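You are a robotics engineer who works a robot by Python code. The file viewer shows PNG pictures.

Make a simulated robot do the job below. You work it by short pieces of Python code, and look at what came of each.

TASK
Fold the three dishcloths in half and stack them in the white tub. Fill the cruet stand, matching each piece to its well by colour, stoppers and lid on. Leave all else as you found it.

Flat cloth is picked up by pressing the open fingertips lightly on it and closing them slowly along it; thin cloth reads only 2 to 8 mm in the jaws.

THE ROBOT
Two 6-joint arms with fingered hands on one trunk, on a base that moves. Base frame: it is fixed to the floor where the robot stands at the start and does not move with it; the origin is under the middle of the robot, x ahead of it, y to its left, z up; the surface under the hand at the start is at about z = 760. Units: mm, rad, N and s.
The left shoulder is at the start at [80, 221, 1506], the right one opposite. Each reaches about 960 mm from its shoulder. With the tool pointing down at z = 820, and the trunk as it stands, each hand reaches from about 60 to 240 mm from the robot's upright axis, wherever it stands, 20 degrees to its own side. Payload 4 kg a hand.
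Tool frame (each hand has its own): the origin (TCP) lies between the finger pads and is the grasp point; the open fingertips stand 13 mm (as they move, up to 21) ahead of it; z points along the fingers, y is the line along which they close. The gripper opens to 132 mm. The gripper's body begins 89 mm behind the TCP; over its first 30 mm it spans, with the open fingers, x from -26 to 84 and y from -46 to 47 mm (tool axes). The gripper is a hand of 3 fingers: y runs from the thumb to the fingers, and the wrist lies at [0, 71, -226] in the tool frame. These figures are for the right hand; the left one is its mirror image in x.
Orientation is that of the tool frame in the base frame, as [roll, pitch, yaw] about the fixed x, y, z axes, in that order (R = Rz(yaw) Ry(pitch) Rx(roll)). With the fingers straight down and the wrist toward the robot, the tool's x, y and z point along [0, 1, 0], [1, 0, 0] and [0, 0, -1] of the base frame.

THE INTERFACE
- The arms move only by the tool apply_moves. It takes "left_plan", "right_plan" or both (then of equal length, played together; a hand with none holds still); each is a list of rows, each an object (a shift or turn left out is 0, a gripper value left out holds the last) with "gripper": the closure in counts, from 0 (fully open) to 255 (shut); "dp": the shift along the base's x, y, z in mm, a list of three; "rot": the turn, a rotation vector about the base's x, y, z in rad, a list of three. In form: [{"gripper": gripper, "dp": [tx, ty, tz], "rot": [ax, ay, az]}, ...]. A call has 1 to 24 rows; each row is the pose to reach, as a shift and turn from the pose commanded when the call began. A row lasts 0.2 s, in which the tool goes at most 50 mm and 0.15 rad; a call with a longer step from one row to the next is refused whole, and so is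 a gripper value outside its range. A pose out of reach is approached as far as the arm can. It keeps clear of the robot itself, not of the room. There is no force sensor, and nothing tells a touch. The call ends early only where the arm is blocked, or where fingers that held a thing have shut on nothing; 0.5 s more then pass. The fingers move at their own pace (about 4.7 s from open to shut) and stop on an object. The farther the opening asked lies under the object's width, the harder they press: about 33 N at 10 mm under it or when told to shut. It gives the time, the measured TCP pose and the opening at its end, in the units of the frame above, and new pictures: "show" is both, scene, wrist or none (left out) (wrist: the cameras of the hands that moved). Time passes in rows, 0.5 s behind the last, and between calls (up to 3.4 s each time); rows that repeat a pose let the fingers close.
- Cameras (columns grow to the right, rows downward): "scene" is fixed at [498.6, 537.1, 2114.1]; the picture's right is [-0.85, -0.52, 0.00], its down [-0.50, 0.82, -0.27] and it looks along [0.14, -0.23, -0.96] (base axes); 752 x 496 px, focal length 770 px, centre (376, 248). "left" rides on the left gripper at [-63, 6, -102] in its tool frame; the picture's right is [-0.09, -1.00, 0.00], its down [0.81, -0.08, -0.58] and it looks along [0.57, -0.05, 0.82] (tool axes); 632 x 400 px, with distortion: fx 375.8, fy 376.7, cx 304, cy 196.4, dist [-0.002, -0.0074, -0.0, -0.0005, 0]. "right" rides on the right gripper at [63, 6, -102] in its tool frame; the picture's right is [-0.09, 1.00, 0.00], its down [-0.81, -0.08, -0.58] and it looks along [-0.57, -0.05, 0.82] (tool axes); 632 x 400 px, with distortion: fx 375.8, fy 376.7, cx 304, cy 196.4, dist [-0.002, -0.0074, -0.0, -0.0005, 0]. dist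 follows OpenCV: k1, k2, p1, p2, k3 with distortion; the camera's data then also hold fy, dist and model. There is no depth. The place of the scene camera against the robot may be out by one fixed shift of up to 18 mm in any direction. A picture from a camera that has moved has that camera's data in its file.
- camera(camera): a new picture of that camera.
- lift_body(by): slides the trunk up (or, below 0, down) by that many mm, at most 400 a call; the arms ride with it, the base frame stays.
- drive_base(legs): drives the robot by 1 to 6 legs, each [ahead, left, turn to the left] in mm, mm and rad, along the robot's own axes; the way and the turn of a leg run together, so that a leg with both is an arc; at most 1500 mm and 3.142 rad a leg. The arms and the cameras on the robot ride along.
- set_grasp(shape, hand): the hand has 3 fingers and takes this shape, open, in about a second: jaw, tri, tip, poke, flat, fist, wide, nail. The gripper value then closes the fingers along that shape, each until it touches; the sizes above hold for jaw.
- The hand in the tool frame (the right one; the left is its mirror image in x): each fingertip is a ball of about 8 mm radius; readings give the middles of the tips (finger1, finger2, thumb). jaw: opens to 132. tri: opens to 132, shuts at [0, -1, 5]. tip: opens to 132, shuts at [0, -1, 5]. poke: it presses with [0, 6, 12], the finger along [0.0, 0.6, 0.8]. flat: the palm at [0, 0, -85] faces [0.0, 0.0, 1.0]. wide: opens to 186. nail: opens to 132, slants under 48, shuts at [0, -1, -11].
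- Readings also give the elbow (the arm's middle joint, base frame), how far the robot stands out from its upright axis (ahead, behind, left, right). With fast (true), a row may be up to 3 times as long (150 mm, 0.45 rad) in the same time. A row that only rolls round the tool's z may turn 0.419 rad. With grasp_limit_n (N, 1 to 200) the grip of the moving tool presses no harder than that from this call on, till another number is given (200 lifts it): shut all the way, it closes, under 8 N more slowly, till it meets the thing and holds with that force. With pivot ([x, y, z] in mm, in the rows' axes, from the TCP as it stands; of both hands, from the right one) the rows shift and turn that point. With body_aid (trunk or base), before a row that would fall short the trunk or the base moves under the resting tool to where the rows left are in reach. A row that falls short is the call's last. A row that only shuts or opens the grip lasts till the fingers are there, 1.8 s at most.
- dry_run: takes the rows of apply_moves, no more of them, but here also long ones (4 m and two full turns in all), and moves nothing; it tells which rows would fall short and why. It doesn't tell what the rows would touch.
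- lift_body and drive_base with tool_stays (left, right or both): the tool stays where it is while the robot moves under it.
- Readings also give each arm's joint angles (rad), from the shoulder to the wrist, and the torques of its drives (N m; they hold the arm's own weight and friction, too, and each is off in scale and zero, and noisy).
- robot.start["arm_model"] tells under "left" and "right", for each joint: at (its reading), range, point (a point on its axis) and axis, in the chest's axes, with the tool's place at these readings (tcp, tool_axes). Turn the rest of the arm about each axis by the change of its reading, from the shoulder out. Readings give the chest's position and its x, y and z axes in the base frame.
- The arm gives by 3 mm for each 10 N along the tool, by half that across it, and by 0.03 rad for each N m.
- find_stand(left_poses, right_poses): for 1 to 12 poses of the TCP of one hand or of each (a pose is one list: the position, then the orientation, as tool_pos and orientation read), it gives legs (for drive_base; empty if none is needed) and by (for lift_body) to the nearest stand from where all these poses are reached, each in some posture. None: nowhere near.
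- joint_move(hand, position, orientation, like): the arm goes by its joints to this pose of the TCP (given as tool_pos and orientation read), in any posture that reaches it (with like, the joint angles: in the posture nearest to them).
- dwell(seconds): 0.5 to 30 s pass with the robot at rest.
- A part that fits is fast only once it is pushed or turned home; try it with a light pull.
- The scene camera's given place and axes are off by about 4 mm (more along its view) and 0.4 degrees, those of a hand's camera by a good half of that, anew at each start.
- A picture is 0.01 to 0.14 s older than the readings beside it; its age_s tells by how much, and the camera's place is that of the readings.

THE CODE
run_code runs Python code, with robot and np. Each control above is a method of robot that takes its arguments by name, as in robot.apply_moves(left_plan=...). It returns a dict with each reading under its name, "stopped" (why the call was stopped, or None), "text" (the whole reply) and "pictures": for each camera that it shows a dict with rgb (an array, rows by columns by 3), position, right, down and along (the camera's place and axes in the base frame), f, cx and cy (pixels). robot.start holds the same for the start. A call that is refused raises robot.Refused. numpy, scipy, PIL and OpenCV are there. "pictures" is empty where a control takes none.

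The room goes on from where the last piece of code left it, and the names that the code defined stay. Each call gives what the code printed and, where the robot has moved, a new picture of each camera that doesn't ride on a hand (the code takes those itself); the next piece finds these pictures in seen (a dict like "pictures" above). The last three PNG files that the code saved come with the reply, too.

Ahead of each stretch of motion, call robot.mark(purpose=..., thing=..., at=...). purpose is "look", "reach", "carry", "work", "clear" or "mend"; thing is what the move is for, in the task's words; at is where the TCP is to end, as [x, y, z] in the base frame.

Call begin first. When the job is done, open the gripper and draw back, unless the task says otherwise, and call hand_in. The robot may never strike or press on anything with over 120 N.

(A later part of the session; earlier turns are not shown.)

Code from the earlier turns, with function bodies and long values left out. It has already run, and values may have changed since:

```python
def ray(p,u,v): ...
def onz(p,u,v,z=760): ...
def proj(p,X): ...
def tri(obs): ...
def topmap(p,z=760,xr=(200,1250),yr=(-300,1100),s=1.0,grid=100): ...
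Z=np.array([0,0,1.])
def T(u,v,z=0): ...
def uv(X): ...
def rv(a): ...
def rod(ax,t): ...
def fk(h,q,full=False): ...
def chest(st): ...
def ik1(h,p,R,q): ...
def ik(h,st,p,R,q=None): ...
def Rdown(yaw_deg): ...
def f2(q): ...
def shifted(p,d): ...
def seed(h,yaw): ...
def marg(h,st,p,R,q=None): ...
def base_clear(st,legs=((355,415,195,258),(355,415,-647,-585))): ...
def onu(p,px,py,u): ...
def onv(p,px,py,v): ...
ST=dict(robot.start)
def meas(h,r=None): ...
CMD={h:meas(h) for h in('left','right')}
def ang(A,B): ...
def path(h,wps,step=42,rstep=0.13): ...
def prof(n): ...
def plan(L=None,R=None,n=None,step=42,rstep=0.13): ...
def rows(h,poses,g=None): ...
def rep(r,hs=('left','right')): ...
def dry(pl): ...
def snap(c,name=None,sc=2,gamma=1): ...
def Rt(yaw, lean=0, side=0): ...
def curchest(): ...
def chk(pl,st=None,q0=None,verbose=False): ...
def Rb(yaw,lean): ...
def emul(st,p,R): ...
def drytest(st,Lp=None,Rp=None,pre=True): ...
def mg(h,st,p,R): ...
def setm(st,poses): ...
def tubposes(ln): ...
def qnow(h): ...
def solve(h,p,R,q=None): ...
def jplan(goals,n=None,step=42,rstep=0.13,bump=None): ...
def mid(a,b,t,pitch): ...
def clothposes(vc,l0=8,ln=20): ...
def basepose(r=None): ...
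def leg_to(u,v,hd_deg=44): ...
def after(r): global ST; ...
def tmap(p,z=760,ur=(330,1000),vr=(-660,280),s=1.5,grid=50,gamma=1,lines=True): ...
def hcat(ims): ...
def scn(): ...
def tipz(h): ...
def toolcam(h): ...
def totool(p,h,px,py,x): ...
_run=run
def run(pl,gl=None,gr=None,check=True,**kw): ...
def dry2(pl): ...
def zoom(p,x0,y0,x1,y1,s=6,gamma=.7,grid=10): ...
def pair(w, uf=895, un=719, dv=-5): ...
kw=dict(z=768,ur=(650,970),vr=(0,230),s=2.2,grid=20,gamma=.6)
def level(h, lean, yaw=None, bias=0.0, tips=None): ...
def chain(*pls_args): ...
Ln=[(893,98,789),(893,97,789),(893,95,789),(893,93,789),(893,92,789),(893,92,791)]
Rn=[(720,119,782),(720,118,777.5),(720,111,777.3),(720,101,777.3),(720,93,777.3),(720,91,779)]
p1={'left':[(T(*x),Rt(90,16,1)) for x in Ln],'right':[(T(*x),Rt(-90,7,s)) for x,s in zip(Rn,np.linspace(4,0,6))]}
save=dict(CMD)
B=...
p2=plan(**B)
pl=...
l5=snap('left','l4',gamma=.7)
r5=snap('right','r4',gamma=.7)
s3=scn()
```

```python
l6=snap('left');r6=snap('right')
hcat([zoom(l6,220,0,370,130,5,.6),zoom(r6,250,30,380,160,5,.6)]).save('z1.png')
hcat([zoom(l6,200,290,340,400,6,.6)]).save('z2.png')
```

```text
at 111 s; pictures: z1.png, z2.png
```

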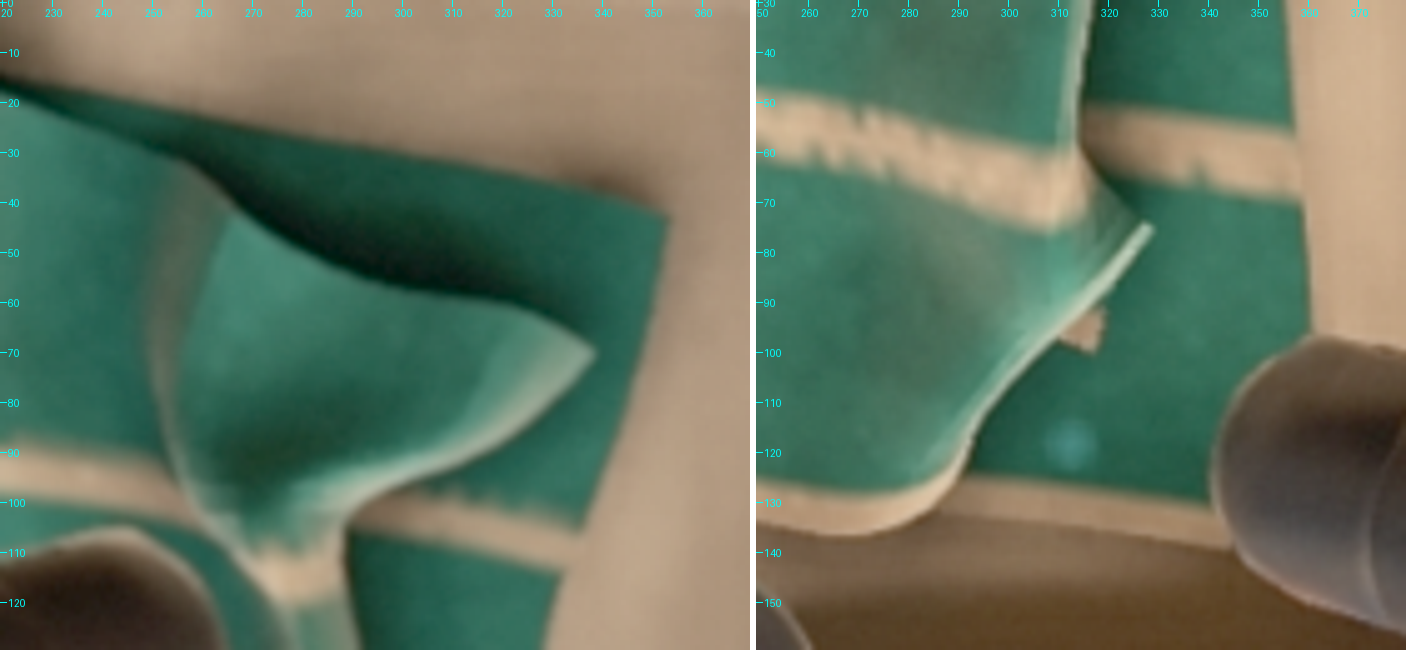

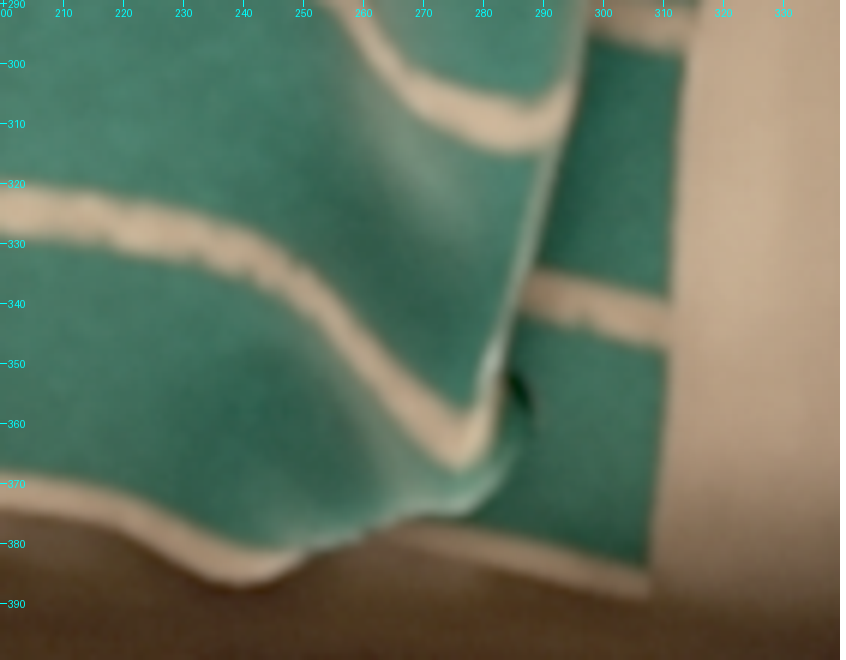

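```python
robot.mark(purpose='work',thing='teal dishcloth (smooth the folded edge)',at=[float(x) for x in T(910,66,788)])
RL=Rt(90,19,0);RR_=Rt(-90,5,0)
tl=np.array([[-12,12,4.7],[12,12,4.7],[0,-12,4]]);print((RL@tl.T)[2],(RR_@tl.T)[2])
zl=780.3-(RL@tl.T)[2].min();zr=780.3-(RR_@tl.T)[2].min()
B=dict(L=[(T(903,122,825),RL),(T(910,130,zl+3),RL),(T(910,118,zl),RL),(T(910,72,zl),RL),(T(908,64,zl+6),RL),(T(902,66,zl+45),RL)],
       R=[(T(716,125,825),RR_),(T(718,135,zr+3),RR_),(T(717,122,zr),RR_),(T(712,70,zr),RR_),(T(712,62,zr+6),RR_),(T(714,66,zr+50),RR_)],step=14)
pl=plan(**B);chk(pl);run(pl,gl=238,gr=238)
l5=snap('left','l4',gamma=.7);r5=snap('right','r4',gamma=.7);s3=scn()
hcat([tmap(s3,**kw),tmap(l5,**kw),tmap(r5,**kw)]).save('m2.png')
```

```text
[-0.5 -8.4 -3.8] [-5.7 -3.6 -4. ]
left 17 bad [7, 8, 12, 13, 14, 15, 16] qmin [0.10 0.60 0.03 0.71 -1.45 -3.00] qmax [0.19 1.20 0.97 1.01 -0.98 1.32] end [0.11 1.18 0.29 0.97 -1.27 -3.00] maxstep 3.81
    elbow end [ 607.9  129.  1303.4] zmin 1123 vmax 147 wrist end [ 942.4  167.3 1231.9] umax 943 vmax 199
right 17 bad [6, 7, 9, 10, 11, 12, 13, 14, 15, 16] qmin [-0.75 0.50 0.11 0.57 -1.06 -3.00] qmax [-0.63 0.96 1.12 0.79 -0.65 2.06] end [-0.66 0.79 0.67 0.58 -1.01 -3.00] maxstep 4.72
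    elbow end [ 480.2 -174.5 1172.8] zmin 1100 vmax -131 wrist end [ 745.3   30.9 1095.8] umax 762 vmax 60
right hand would fall short: row 8 (row 8: the arm is stretched; short by 11.0 mm and 0.0 rad; another posture of the arm reaches the last pose; with body_aid the robot looks for a place from which the rows are in reach)
left fingertips at the last pose, as now bent (base frame): [[598.0, 699.0, 833.0], [582.0, 683.0, 825.0], [620.0, 660.0, 830.0]]
right fingertips at the last pose, as now bent (base frame): [[492.0, 537.0, 832.0], [475.0, 520.0, 830.0], [454.0, 559.0, 833.0]]
left 17 bad [7, 8, 12, 13, 14, 15, 16] qmin [0.10 0.60 0.03 0.71 -1.45 -3.00] qmax [0.19 1.20 0.97 1.01 -0.98 1.32] end [0.11 1.18 0.29 0.97 -1.27 -3.00] maxstep 3.81
    elbow end [ 607.9  129.  1303.4] zmin 1123 vmax 147 wrist end [ 942.4  167.3 1231.9] umax 943 vmax 199
right 17 bad [6, 7, 9, 10, 11, 12, 13, 14, 15, 16] qmin [-0.75 0.50 0.11 0.57 -1.06 -3.00] qmax [-0.63 0.96 1.12 0.79 -0.65 2.06] end [-0.66 0.79 0.67 0.58 -1.01 -3.00] maxstep 4.72
    elbow end [ 480.2 -174.5 1172.8] zmin 1100 vmax -131 wrist end [ 745.3   30.9 1095.8] umax 762 vmax 60
Traceback (most recent call last):
  File "code61", line 8, in <module>
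    pl=plan(**B);chk(pl);run(pl,gl=238,gr=238)
                         ~~~^^^^^^^^^^^^^^^^^^
  File "code32", line 9, in run
    print(d['text']);chk(pl);raise RuntimeError('dry run fails; nothing moved')
                             ^^^^^^^^^^^^^^^^^^^^^^^^^^^^^^^^^^^^^^^^^^^^^^^^^^
RuntimeError: dry run fails; nothing moved
at 111 s; pictures: scene
```

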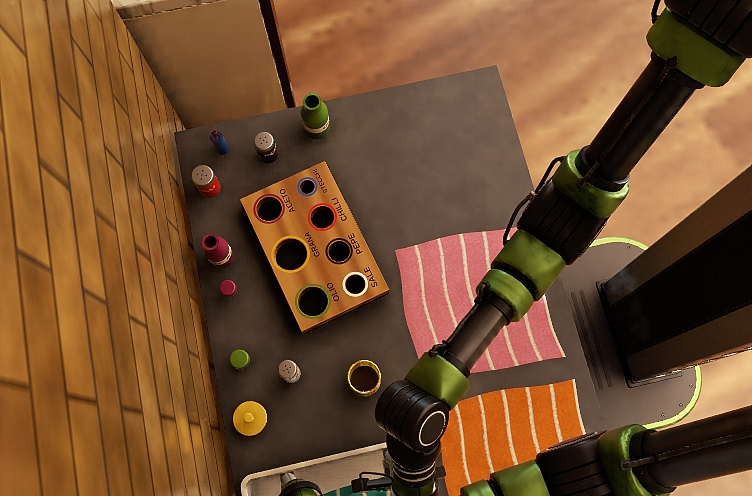

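```python
RL=Rt(90,22,0);RR_=Rt(-90,9,4)
zl=780.3-(RL@tl.T)[2].min();zr=780.3-(RR_@tl.T)[2].min()
B=dict(L=[(T(903,118,825),RL),(T(909,126,zl+3),RL),(T(909,116,zl),RL),(T(909,72,zl),RL),(T(907,64,zl+6),RL),(T(902,66,zl+45),RL)],
       R=[(T(716,118,825),RR_),(T(718,128,zr+3),RR_),(T(717,118,zr),RR_),(T(714,72,zr),RR_),(T(714,66,zr+6),RR_),(T(714,68,zr+50),RR_)],step=14)
pl=plan(**B);run(pl,gl=238,gr=238)
l5=snap('left','l4',gamma=.7);r5=snap('right','r4',gamma=.7);s3=scn()
hcat([tmap(s3,**kw),tmap(l5,**kw),tmap(r5,**kw)]).save('m2.png')
```

```text
t 114.5 stopped None chest [ 173.1 -130.7 1410.3]
  left uvz [902.7  65.8 834.7] err [ 0.7 -0.2  0.5] 0.003 w 8.9 q [0.08 0.55 0.94 0.77 -1.27 1.19] tau [-0.78 22.20 5.93 0.27 0.15 -0.07]
  right uvz [714.   67.3 838.1] err [-0.  -0.7  0.5] 0.001 w 8.5 q [-0.66 0.45 1.13 0.58 -1.03 2.02] tau [1.13 20.58 5.77 0.08 0.31 -0.10]
at 115 s; pictures: scene, l4.png, r4.png, m2.png
```

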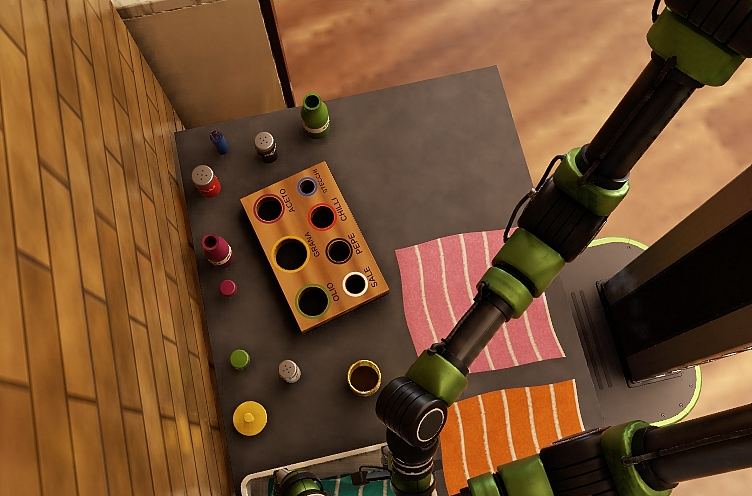

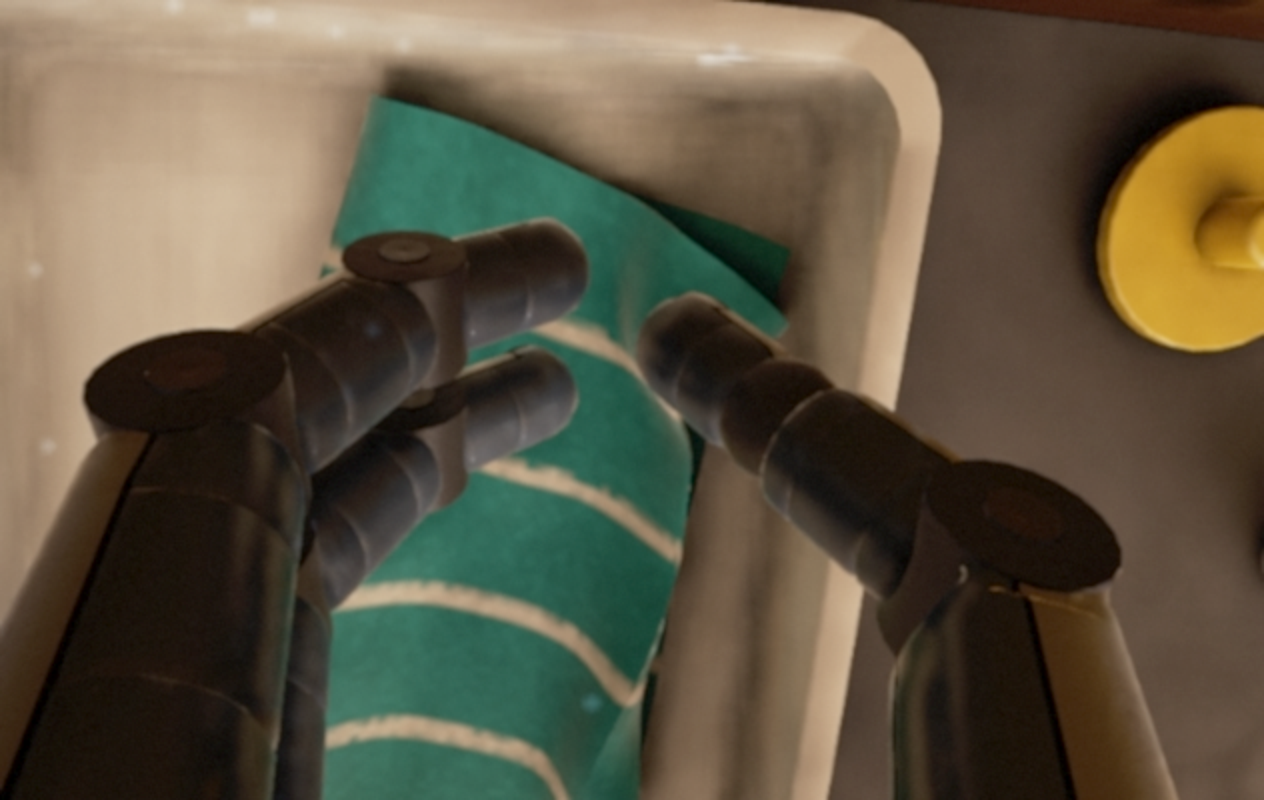

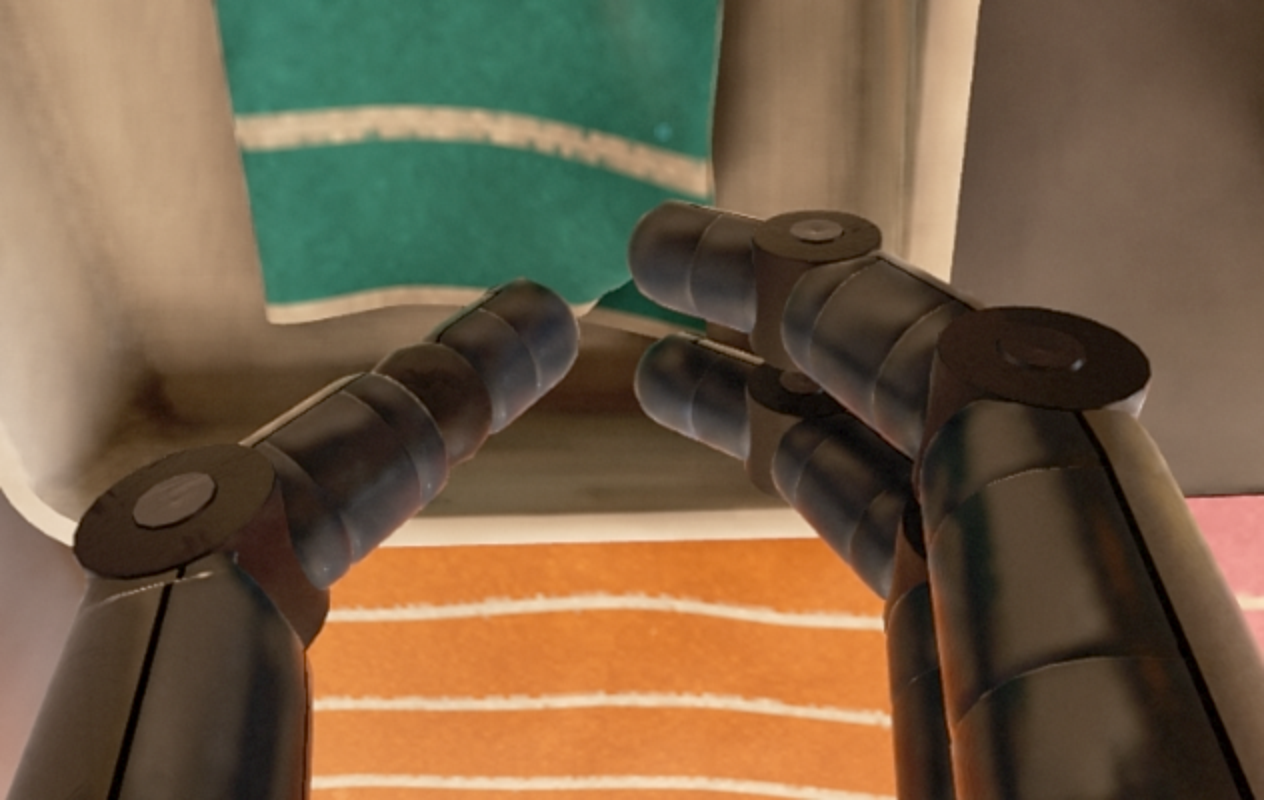

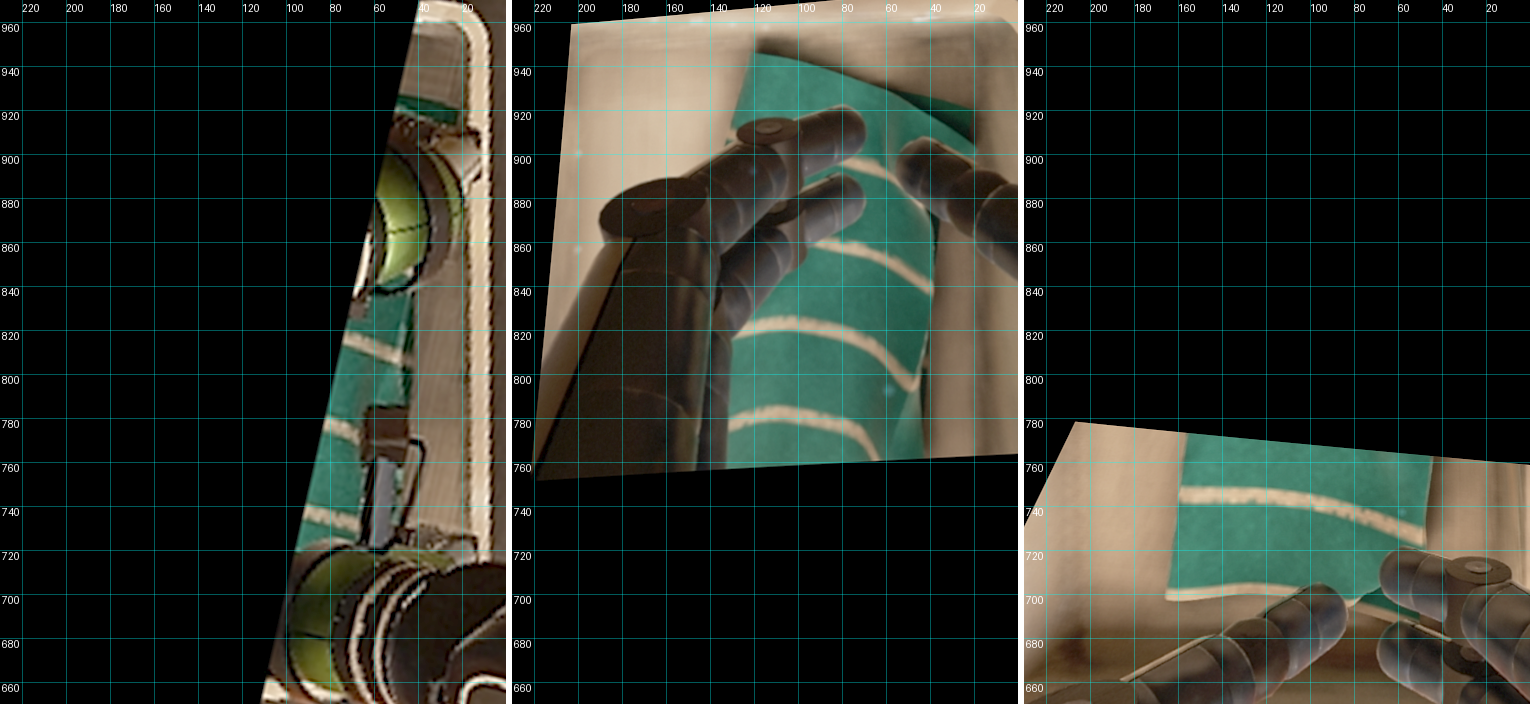

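```python
robot.mark(purpose='reach',thing='pink dishcloth',at=[float(x) for x in T(598,-199,775)])
RLp=Rt(88,3,1);RRp=Rt(-92,3,-2.5)
pl=plan(L=[(T(880,50,875),Rt(90,20,0)),(T(720,-90,885),Rt(89,12,0)),(T(598,-199,825),RLp)],R=[(T(695,50,875),Rt(-90,12,10)),(T(538,-88,880),Rt(-91,14,10)),(T(416,-192,825),Rt(-92,7,0))])
chk(pl);run(pl,gl=193,gr=193)
l5=snap('left','l4',gamma=.7);r5=snap('right','r4',gamma=.7);s3=scn()
kp=dict(z=762.5,ur=(340,660),vr=(-345,-40),s=1.6,grid=20,gamma=.7)
hcat([tmap(s3,**kp),tmap(l5,**kp),tmap(r5,**kp)]).save('m2.png');print(ST['left_fingertips'],ST['right_fingertips'])
```

```text
left 12 bad [] qmin [-0.57 0.06 1.02 0.56 -1.49 1.26] qmax [0.08 0.54 1.73 0.75 -1.33 2.06] end [-0.57 0.06 1.66 0.56 -1.33 2.06] maxstep 0.18
    elbow end [ 300.    54.6 1038.6] zmin 1039 vmax 105 wrist end [ 588.6 -132.3 1051.6] umax 812 vmax 131
right 12 bad [] qmin [-0.65 -0.59 1.25 0.55 -1.17 2.03] qmax [-0.59 0.40 2.19 0.63 -1.06 2.07] end [-0.59 -0.59 2.19 0.55 -1.12 2.03] maxstep 0.22
    elbow end [ 100.4 -452.  1077.9] zmin 1034 vmax -243 wrist end [ 386.2 -262.7 1048.6] umax 667 vmax -34
t 118.2 stopped None chest [ 170.3 -132.7 1410.3]
  left uvz [ 599.2 -199.   825. ] err [ 1.2 -0.   0. ] 0.007 w 31.8 q [-0.58 0.06 1.66 0.56 -1.33 2.07] tau [-0.68 13.14 5.64 0.19 0.35 -0.09]
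  right uvz [ 417.1 -192.4  825.9] err [ 1.1 -0.4  0.9] 0.004 w 31.8 q [-0.59 -0.59 2.19 0.55 -1.12 2.03] tau [0.74 -2.69 5.55 0.04 0.44 -0.09]
[[-12.7, 23.9, 5.4], [12.4, 24.7, 5.4], [0.2, -24.9, 4.0]] [[11.8, 23.9, 5.1], [-12.5, 24.1, 4.2], [-0.3, -24.5, 4.4]]
at 118 s; pictures: scene, l4.png, r4.png, m2.png
```

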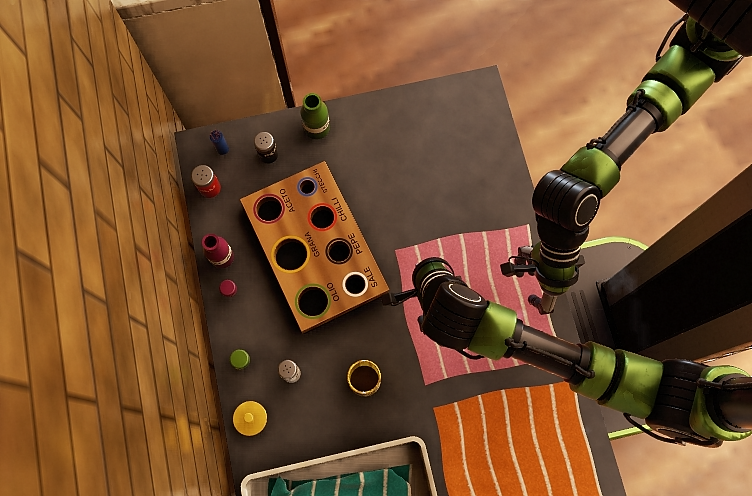

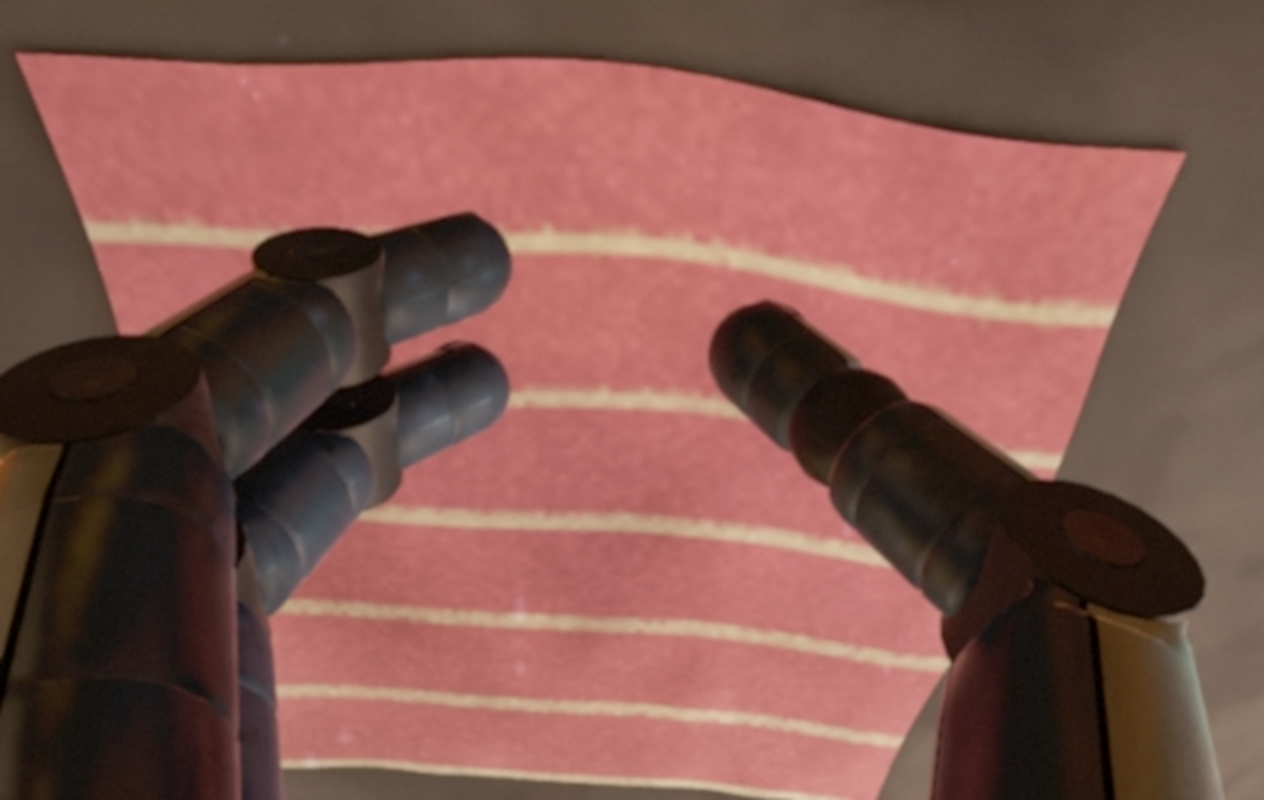

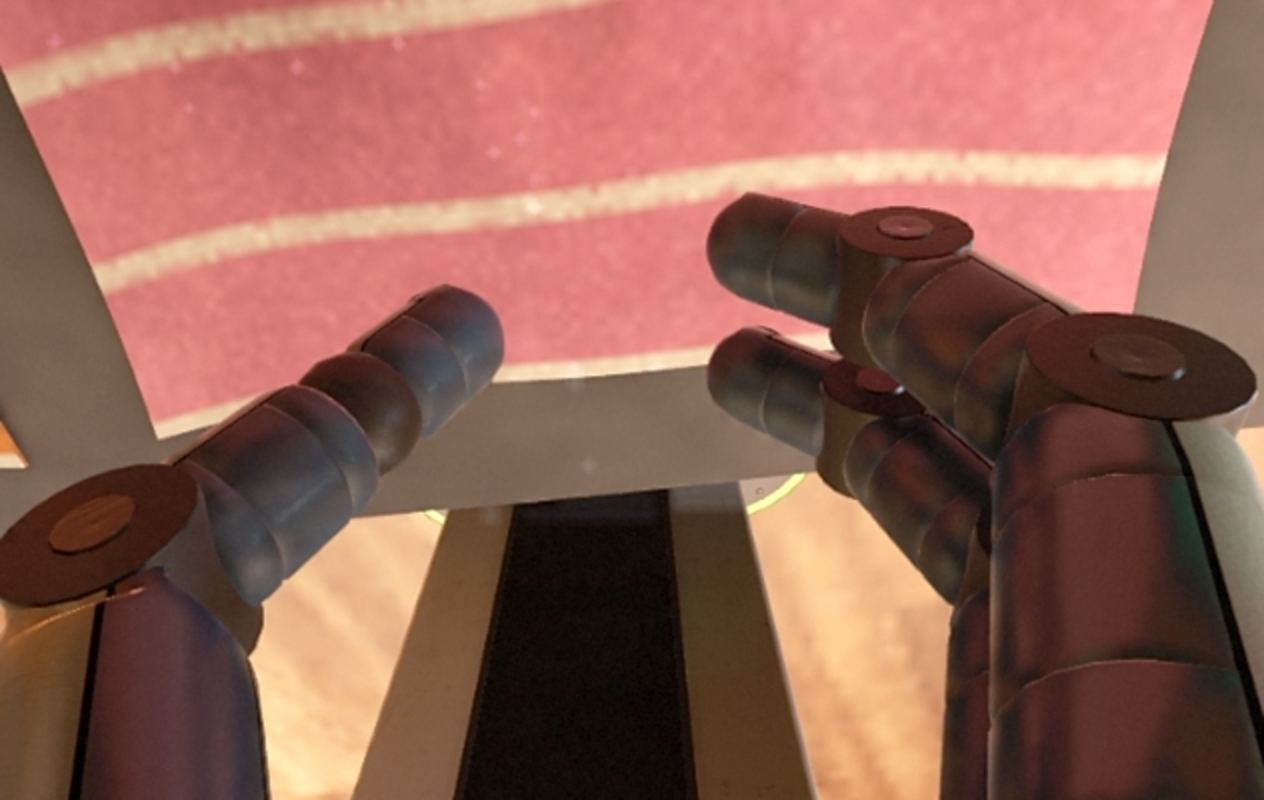

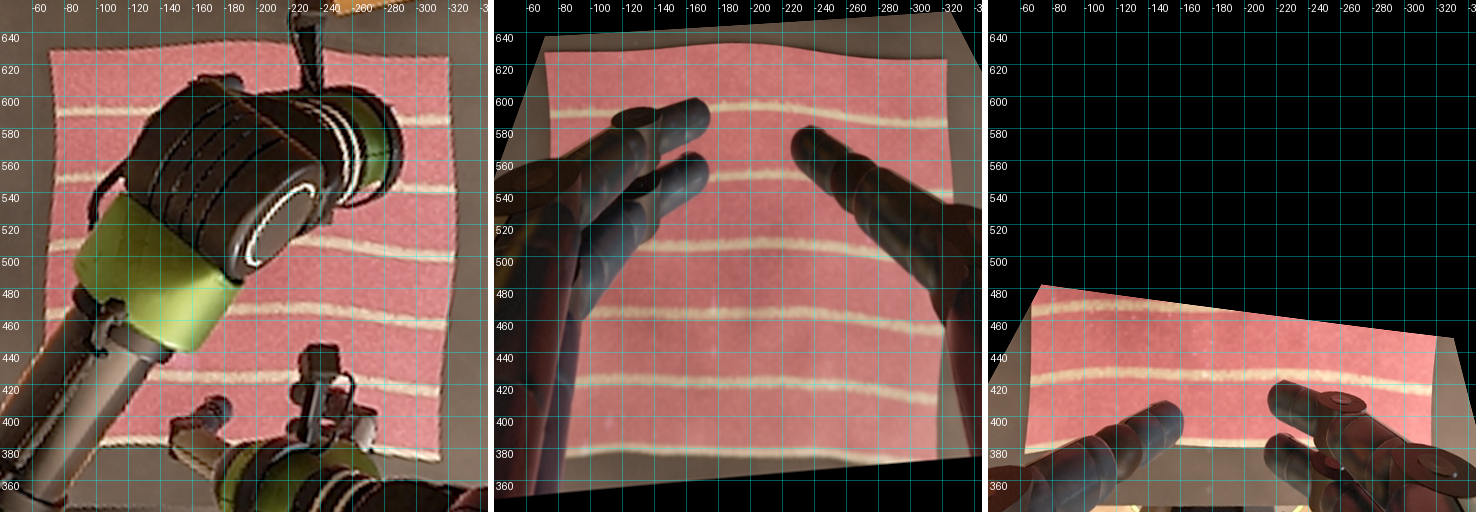

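```python
def press(pL,pR,zc=770.2,depth=3.3,lean=(2,2),yaw=(88,-92)):
    o={}
    for h,p,l,y in(('left',pL,lean[0],yaw[0]),('right',pR,lean[1],yaw[1])):
        R,d,s=level(h,l,y,bias=.4);off=meas(h)[0]-CMD[h][0]
        o[h]=dict(p=T(p[0],p[1],zc-depth-d)-off*np.array([1,1,.5]),R=R,s=s,l=l,y=y)
    pl=plan(L=[(o['left']['p'],o['left']['R'])],R=[(o['right']['p'],o['right']['R'])],n=6)
    run(pl);print({h:round(o[h]['s'],1) for h in o});print(tipz('left'),tipz('right'));return o
PO=press((598,-198.7),(416,-191.5))
```

```text
t 119.7 stopped None chest [ 169.1 -132.7 1410.7]
  left uvz [ 598.  -200.   775.3] err [ 1.2 -1.3  3.3] 0.010 w 32.2 q [-0.58 0.08 1.50 0.57 -1.22 2.00] tau [-0.30 9.58 3.81 -0.24 0.12 -0.14]
  right uvz [ 415.8 -190.7  775.4] err [1.  0.4 4.2] 0.009 w 32.6 q [-0.56 -0.53 2.02 0.59 -1.11 1.98] tau [1.35 -4.05 2.19 -0.04 -0.20 0.07]
{'left': np.float64(2.5), 'right': np.float64(-0.9)}
[[ 611.7 -176.4  771.4]
 [ 586.7 -174.7  770.4]
 [ 596.7 -224.4  770. ]] [[ 426.9 -215.1  771.2]
 [ 402.6 -214.4  771. ]
 [ 416.7 -166.3  770.6]]
at 120 s; pictures: scene
```

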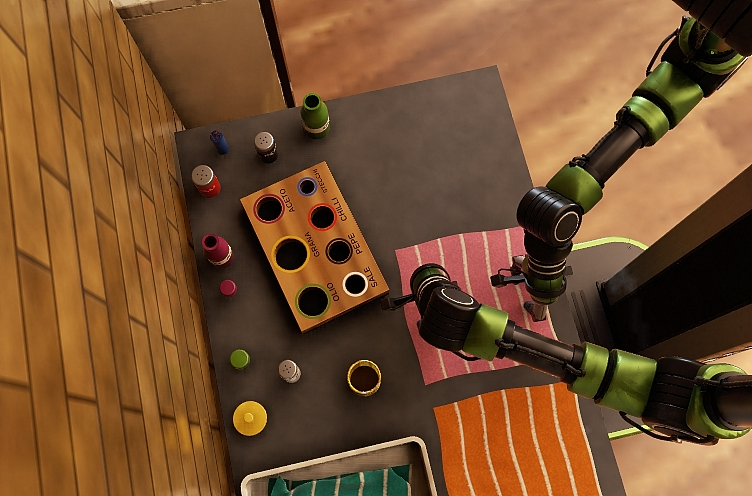

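```python
def pinch(o,g0=193):
    gs=list(np.arange(g0+11,232,11))+[255]*5;n=len(gs)
    ex=np.minimum(np.arange(1,n+1)*.55,2.8);dz=np.linspace(0,-.6,n)
    pl={h:[(o[h]['p']+Z*dz[i],Rt(o[h]['y'],o[h]['l'],o[h]['s']+sg*ex[i])) for i in range(n)] for h,sg in(('left',1),('right',-1))}
    try: run(pl,gl=gs,gr=gs)
    except RuntimeError as e: print('ERR',e)
    print(tipz('left'),tipz('right'))
robot.mark(purpose='work',thing='pink dishcloth (pinch the fold line)',at=[float(x) for x in T(598,-199,775)])
pinch(PO)
l5=snap('left','l4',gamma=.7);r5=snap('right','r4',gamma=.7);s3=scn()
hcat([tmap(s3,**kp),tmap(l5,**kp),tmap(r5,**kp)]).save('m2.png')
```

```text
clock: 122.7
left_tool_pos: [570.0, 271.3, 775.8]
left_orientation: [3.054, 0.033, -2.411]
left_gripper_width: 0.0
left_shape: jaw
left_fingertips: [[-12.0, 0.4, 5.0], [11.5, 0.3, 5.6], [-0.8, -9.1, 4.1]]
left_joint angles: [-0.606, 0.099, 0.0, 1.484, 0.518, -1.243, 2.044]
left_joint torques: [-0.1, 11.28, -0.51, 4.62, -0.36, -0.06, -0.07]
left_elbow: [191.0, 249.0, 1041.0]
right_tool_pos: [432.3, 150.8, 771.7]
right_orientation: [3.08, -0.042, 0.732]
right_gripper_width: 0.0
right_shape: jaw
right_fingertips: [[12.5, -6.8, 0.8], [-11.9, -4.6, 0.6], [0.0, 8.3, -2.8]]
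right_joint angles: [-0.599, -0.513, 0.0, 2.009, 0.536, -1.115, 2.046]
right_joint torques: [1.47, -2.16, 1.49, 5.75, 0.13, 0.25, -0.09]
right_elbow: [394.0, -229.0, 1065.0]
left joints allow a turn about the tool's z of: [1.396, -0.698]
right joints allow a turn about the tool's z of: [0.524, -1.222]
trunk travel left (down, up): [-663.0, 177.0]
robot x, y, heading: [212.0, 24.6, 0.772]
stands out: [520.0, 290.0, 320.0, 380.0]
chest position: [214.8, 22.4, 1410.2]
chest axes: [[0.7196, 0.6944, -0.0008], [-0.6944, 0.7196, 0.0007], [0.0011, 0.0001, 1.0]]
stopped in row 8 (left hand): the held thing left the tool; the commanded pose is now the measured one
t 122.7 stopped stopped in row 8 (left hand): the held thing left the tool; the commanded pose is now the measured one chest [ 170.1 -133.1 1410.2]
  left uvz [ 598.5 -200.8  775.8] err [ 1.7 -2.1  4.4] 0.006 w 0.0 q [-0.61 0.10 1.48 0.52 -1.24 2.04] tau [-0.10 11.28 4.62 -0.36 -0.06 -0.07]
  right uvz [ 415.7 -191.8  771.7] err [ 0.9 -0.7  1.1] 0.006 w 0.0 q [-0.60 -0.51 2.01 0.54 -1.11 2.05] tau [1.47 -2.16 5.75 0.13 0.25 -0.09]
ERR stopped
[[ 610.7 -200.4  771.3]
 [ 587.2 -199.6  769.9]
 [ 599.1 -209.5  770.9]] [[ 428.5 -185.5  771. ]
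 [ 404.  -186.8  770.3]
 [ 415.3 -199.9  775. ]]
at 124 s; pictures: scene, l4.png, r4.png, m2.png
```

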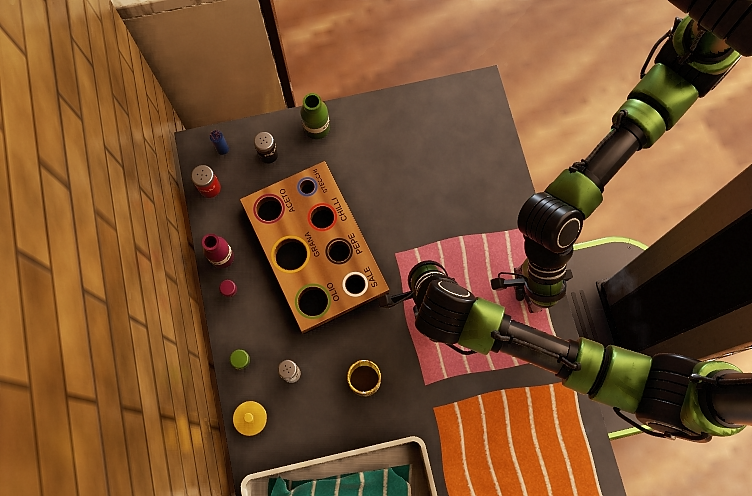

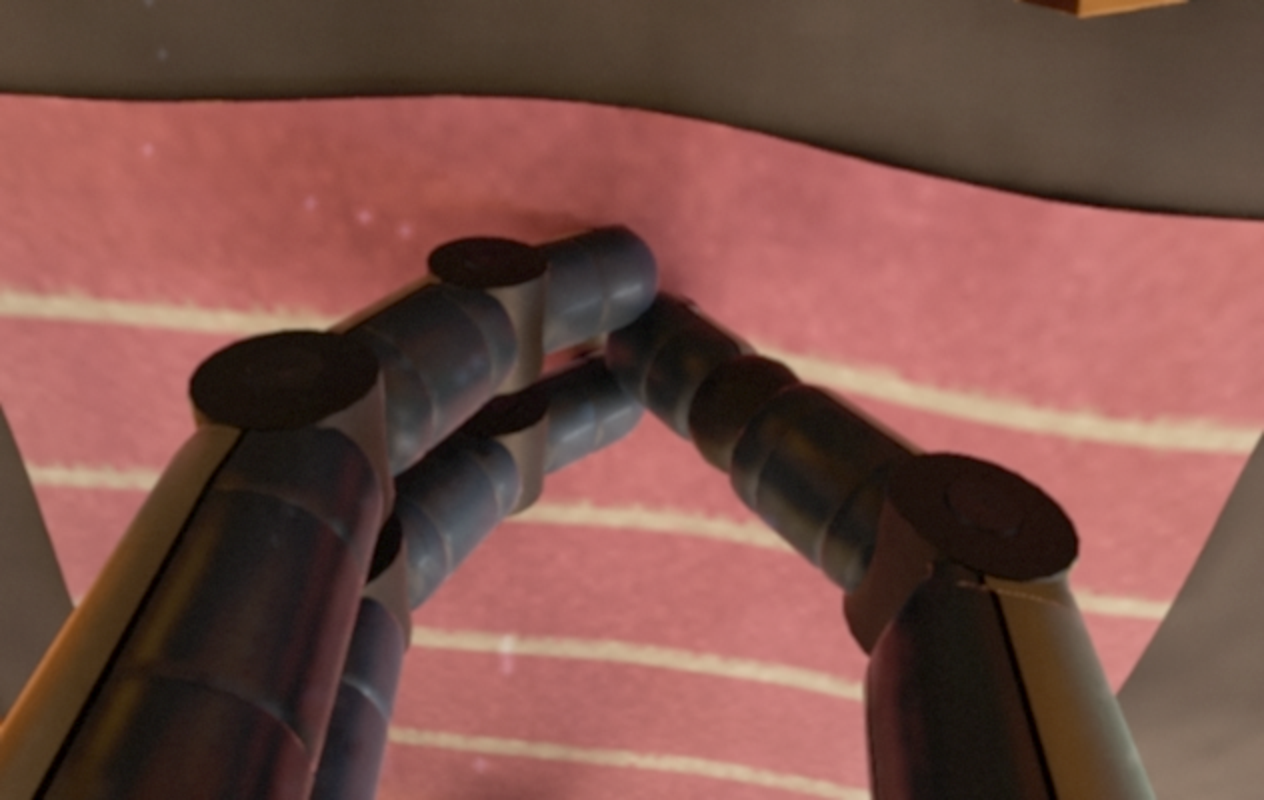

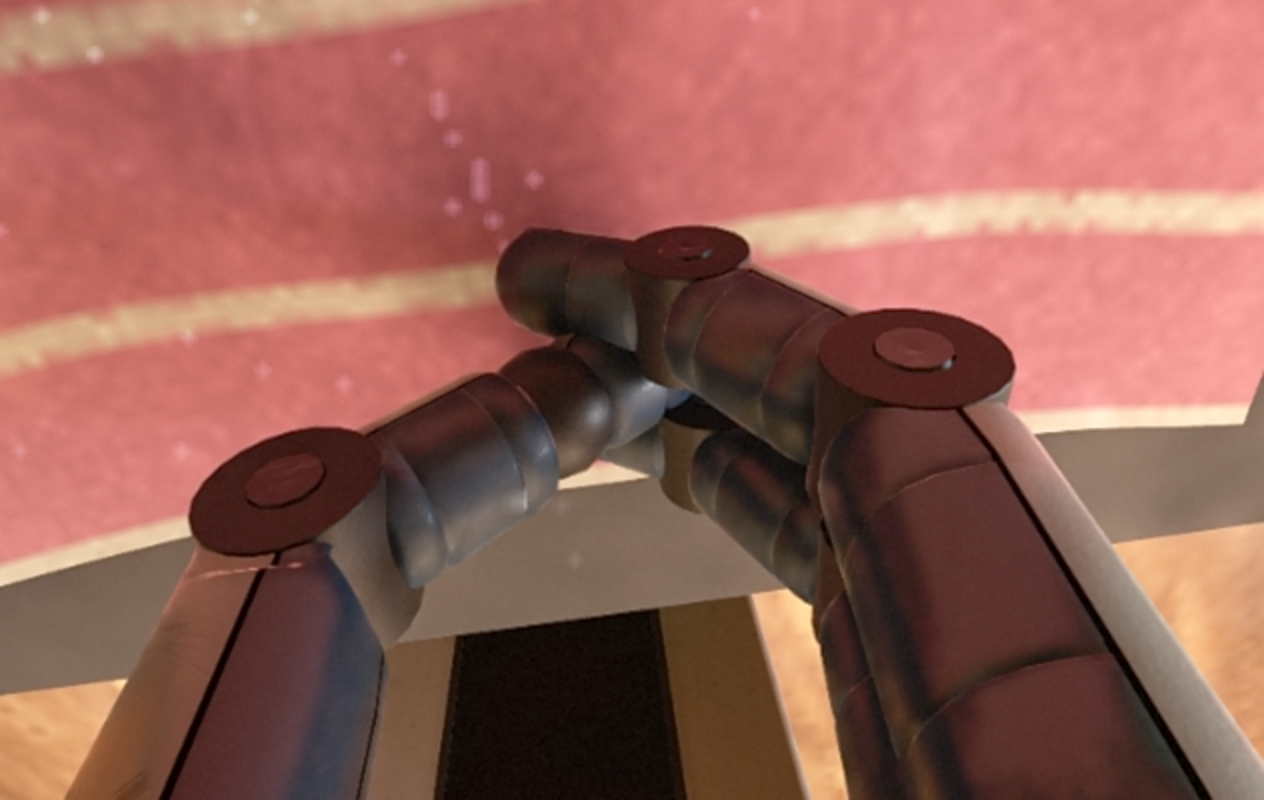

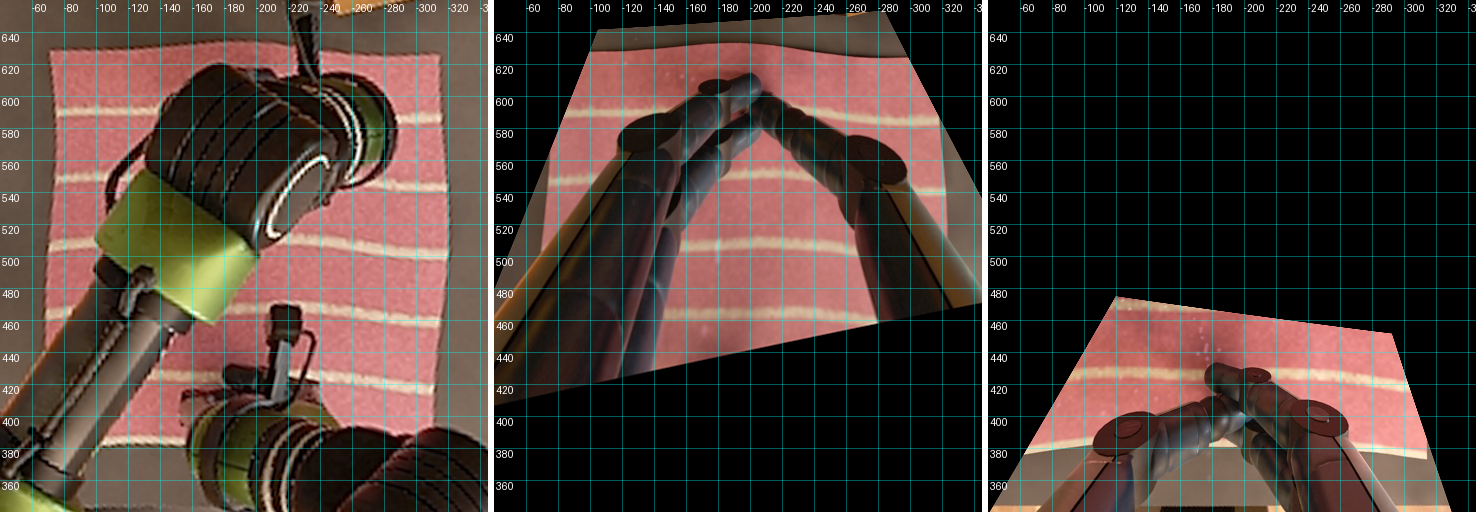

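```python
robot.mark(purpose='mend',thing='pink dishcloth (set the fingers anew)',at=[float(x) for x in T(598,-211,775)])
zs=[781,785,787,787.5,788,788.3,788.6,788.9,789.2,789.5,789.8];n=len(zs)
pl={'left':[(T(598,v,z),Rt(88,2,1.5)) for v,z in zip(np.linspace(-200,-210.5,n),zs)],'right':[(T(416,v,z),Rt(-92,2,-1.5)) for v,z in zip(np.linspace(-192,-203.5,n),zs)]}
g=[None]+[170]*(n-1)
run(pl,gl=g,gr=g);print(ST['left_fingertips'],ST['right_fingertips'])
l5=snap('left');r5=snap('right');s3=scn()
hcat([tmap(s3,**kp),tmap(l5,**kp),tmap(r5,**kp)]).save('m2.png')
```

```text
t 127.3 stopped None chest [ 170.3 -132.9 1410.3]
  left uvz [ 598.6 -209.2  787.9] err [ 0.6  1.3 -1.9] 0.002 w 44.8 q [-0.60 0.09 1.52 0.57 -1.24 2.04] tau [-1.18 12.68 5.98 0.17 0.20 -0.04]
  right uvz [ 416.1 -203.6  789.8] err [ 0.1 -0.1  0. ] 0.005 w 44.4 q [-0.50 -0.55 2.07 0.60 -1.18 1.96] tau [1.06 -2.52 5.68 0.09 0.24 -0.10]
[[-11.6, 30.2, 4.7], [11.5, 30.2, 4.5], [0.0, -31.1, 3.9]] [[11.9, 30.1, 5.9], [-12.5, 29.9, 4.9], [0.8, -31.3, 4.7]]
at 127 s; pictures: scene, m2.png
```

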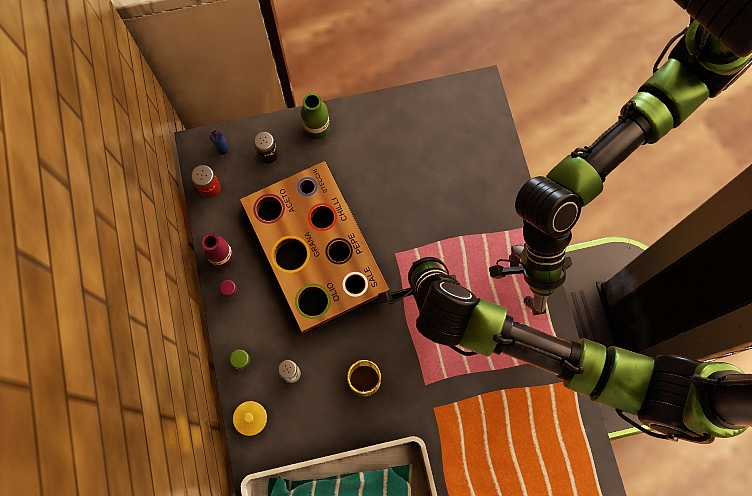

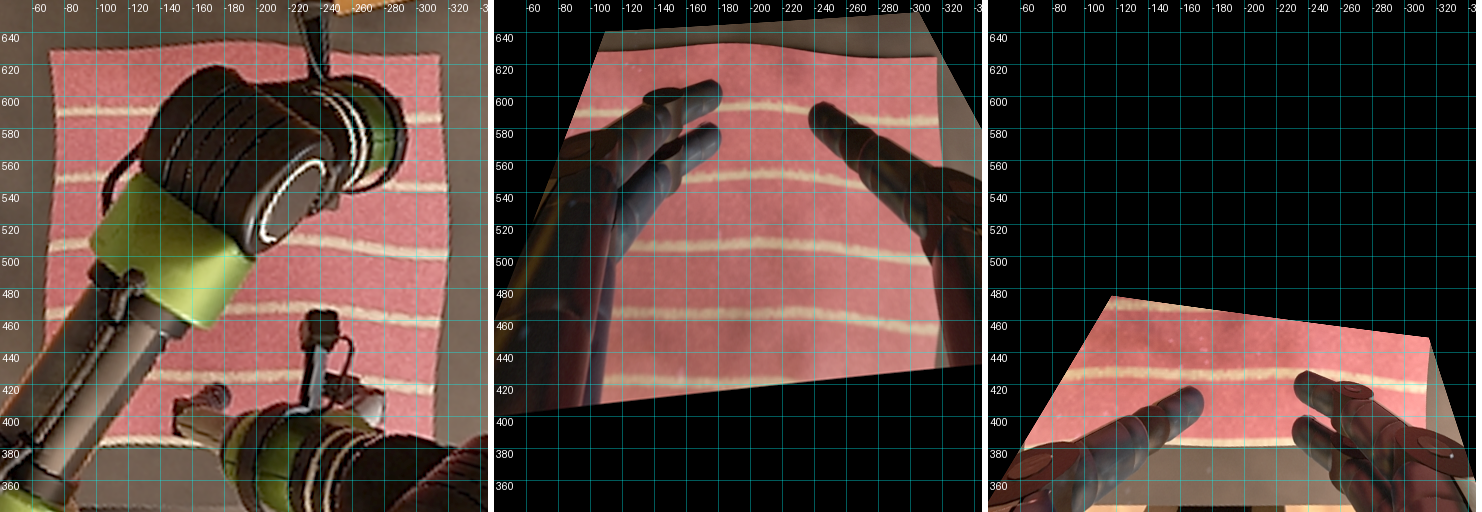

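```python
PO=press((598,-206.5),(416,-202.5),depth=2.0)
def gather(o,g0,g1,dg=6.5,tilt=(0,1.0),dz=(0,-.2)):
    gs=list(np.linspace(g0,g1,int(round((g1-g0)/dg))+1)[1:])+[g1];n=len(gs)
    ex=np.linspace(*tilt,n);dzs=np.linspace(*dz,n)
    pl={h:[(o[h]['p']+Z*dzs[i],Rt(o[h]['y'],o[h]['l'],o[h]['s']+sg*ex[i])) for i in range(n)] for h,sg in(('left',1),('right',-1)) if h in o}
    try: run(pl,gl=gs,gr=gs)
    except RuntimeError as e: print('ERR',e)
    print(tipz('left'),tipz('right'))
_run0=_run
def _run(pl,gl=None,gr=None,show='none',**kw):
    global ST
    G={'left':gl,'right':gr};n=len(next(iter(pl.values())));k=int(np.ceil(n/24));cuts=[round(i*n/k) for i in range(k+1)]
    for a,b in zip(cuts[:-1],cuts[1:]):
        args={h+'_plan':rows(h,ps[a:b],G[h][a:b] if isinstance(G[h],(list,np.ndarray)) else G[h]) for h,ps in pl.items()}
        r=robot.apply_moves(**args,show='none',**kw);ST=r
        for h,ps in pl.items(): CMD[h]=ps[b-1]
        if r['stopped']:
            rep(r,pl.keys())
            for h in pl: CMD[h]=meas(h)
            raise RuntimeError('stopped')
        if 'out of reach' in r['text']: break
    rep(r,pl.keys());return r
robot.mark(purpose='work',thing='pink dishcloth (pinch the fold line)',at=[float(x) for x in T(598,-206,775)])
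gather(PO,170,209)
l5=snap('left','l4',gamma=.7);r5=snap('right','r4',gamma=.7)
```

```text
t 128.8 stopped None chest [ 169.7 -132.8 1410.5]
  left uvz [ 598.4 -207.   774.7] err [0.9 0.8 1. ] 0.005 w 44.8 q [-0.59 0.09 1.48 0.59 -1.21 2.00] tau [-0.56 8.90 4.00 -0.12 -0.11 -0.04]
  right uvz [ 415.9 -202.   775.2] err [0.  0.4 1.7] 0.006 w 44.4 q [-0.51 -0.54 2.02 0.61 -1.14 1.94] tau [1.73 -2.48 4.07 0.16 0.19 -0.13]
{'left': np.float64(1.2), 'right': np.float64(-1.2)}
[[ 611.2 -177.1  770.9]
 [ 588.1 -176.3  770.4]
 [ 597.4 -238.   770.3]] [[ 426.8 -232.7  770.4]
 [ 402.5 -231.5  770.4]
 [ 418.1 -170.9  769.9]]
t 131.0 stopped None chest [ 169.6 -132.5 1410.3]
  left uvz [ 597.7 -206.7  773.7] err [0.2 1.1 0.2] 0.005 w 21.5 q [-0.60 0.09 1.48 0.57 -1.21 2.01] tau [-0.57 11.27 4.25 -0.08 0.22 -0.13]
  right uvz [ 416.1 -202.2  774.3] err [0.3 0.2 1. ] 0.004 w 17.8 q [-0.52 -0.53 2.02 0.59 -1.15 1.96] tau [1.72 -3.39 4.95 0.21 0.22 -0.07]
[[ 610.7 -189.5  770.6]
 [ 586.6 -188.9  770.8]
 [ 597.4 -222.   769.9]] [[ 427.6 -217.9  770.7]
 [ 403.2 -217.4  769.9]
 [ 416.6 -188.8  770.1]]
at 131 s; pictures: scene, l4.png, r4.png
```

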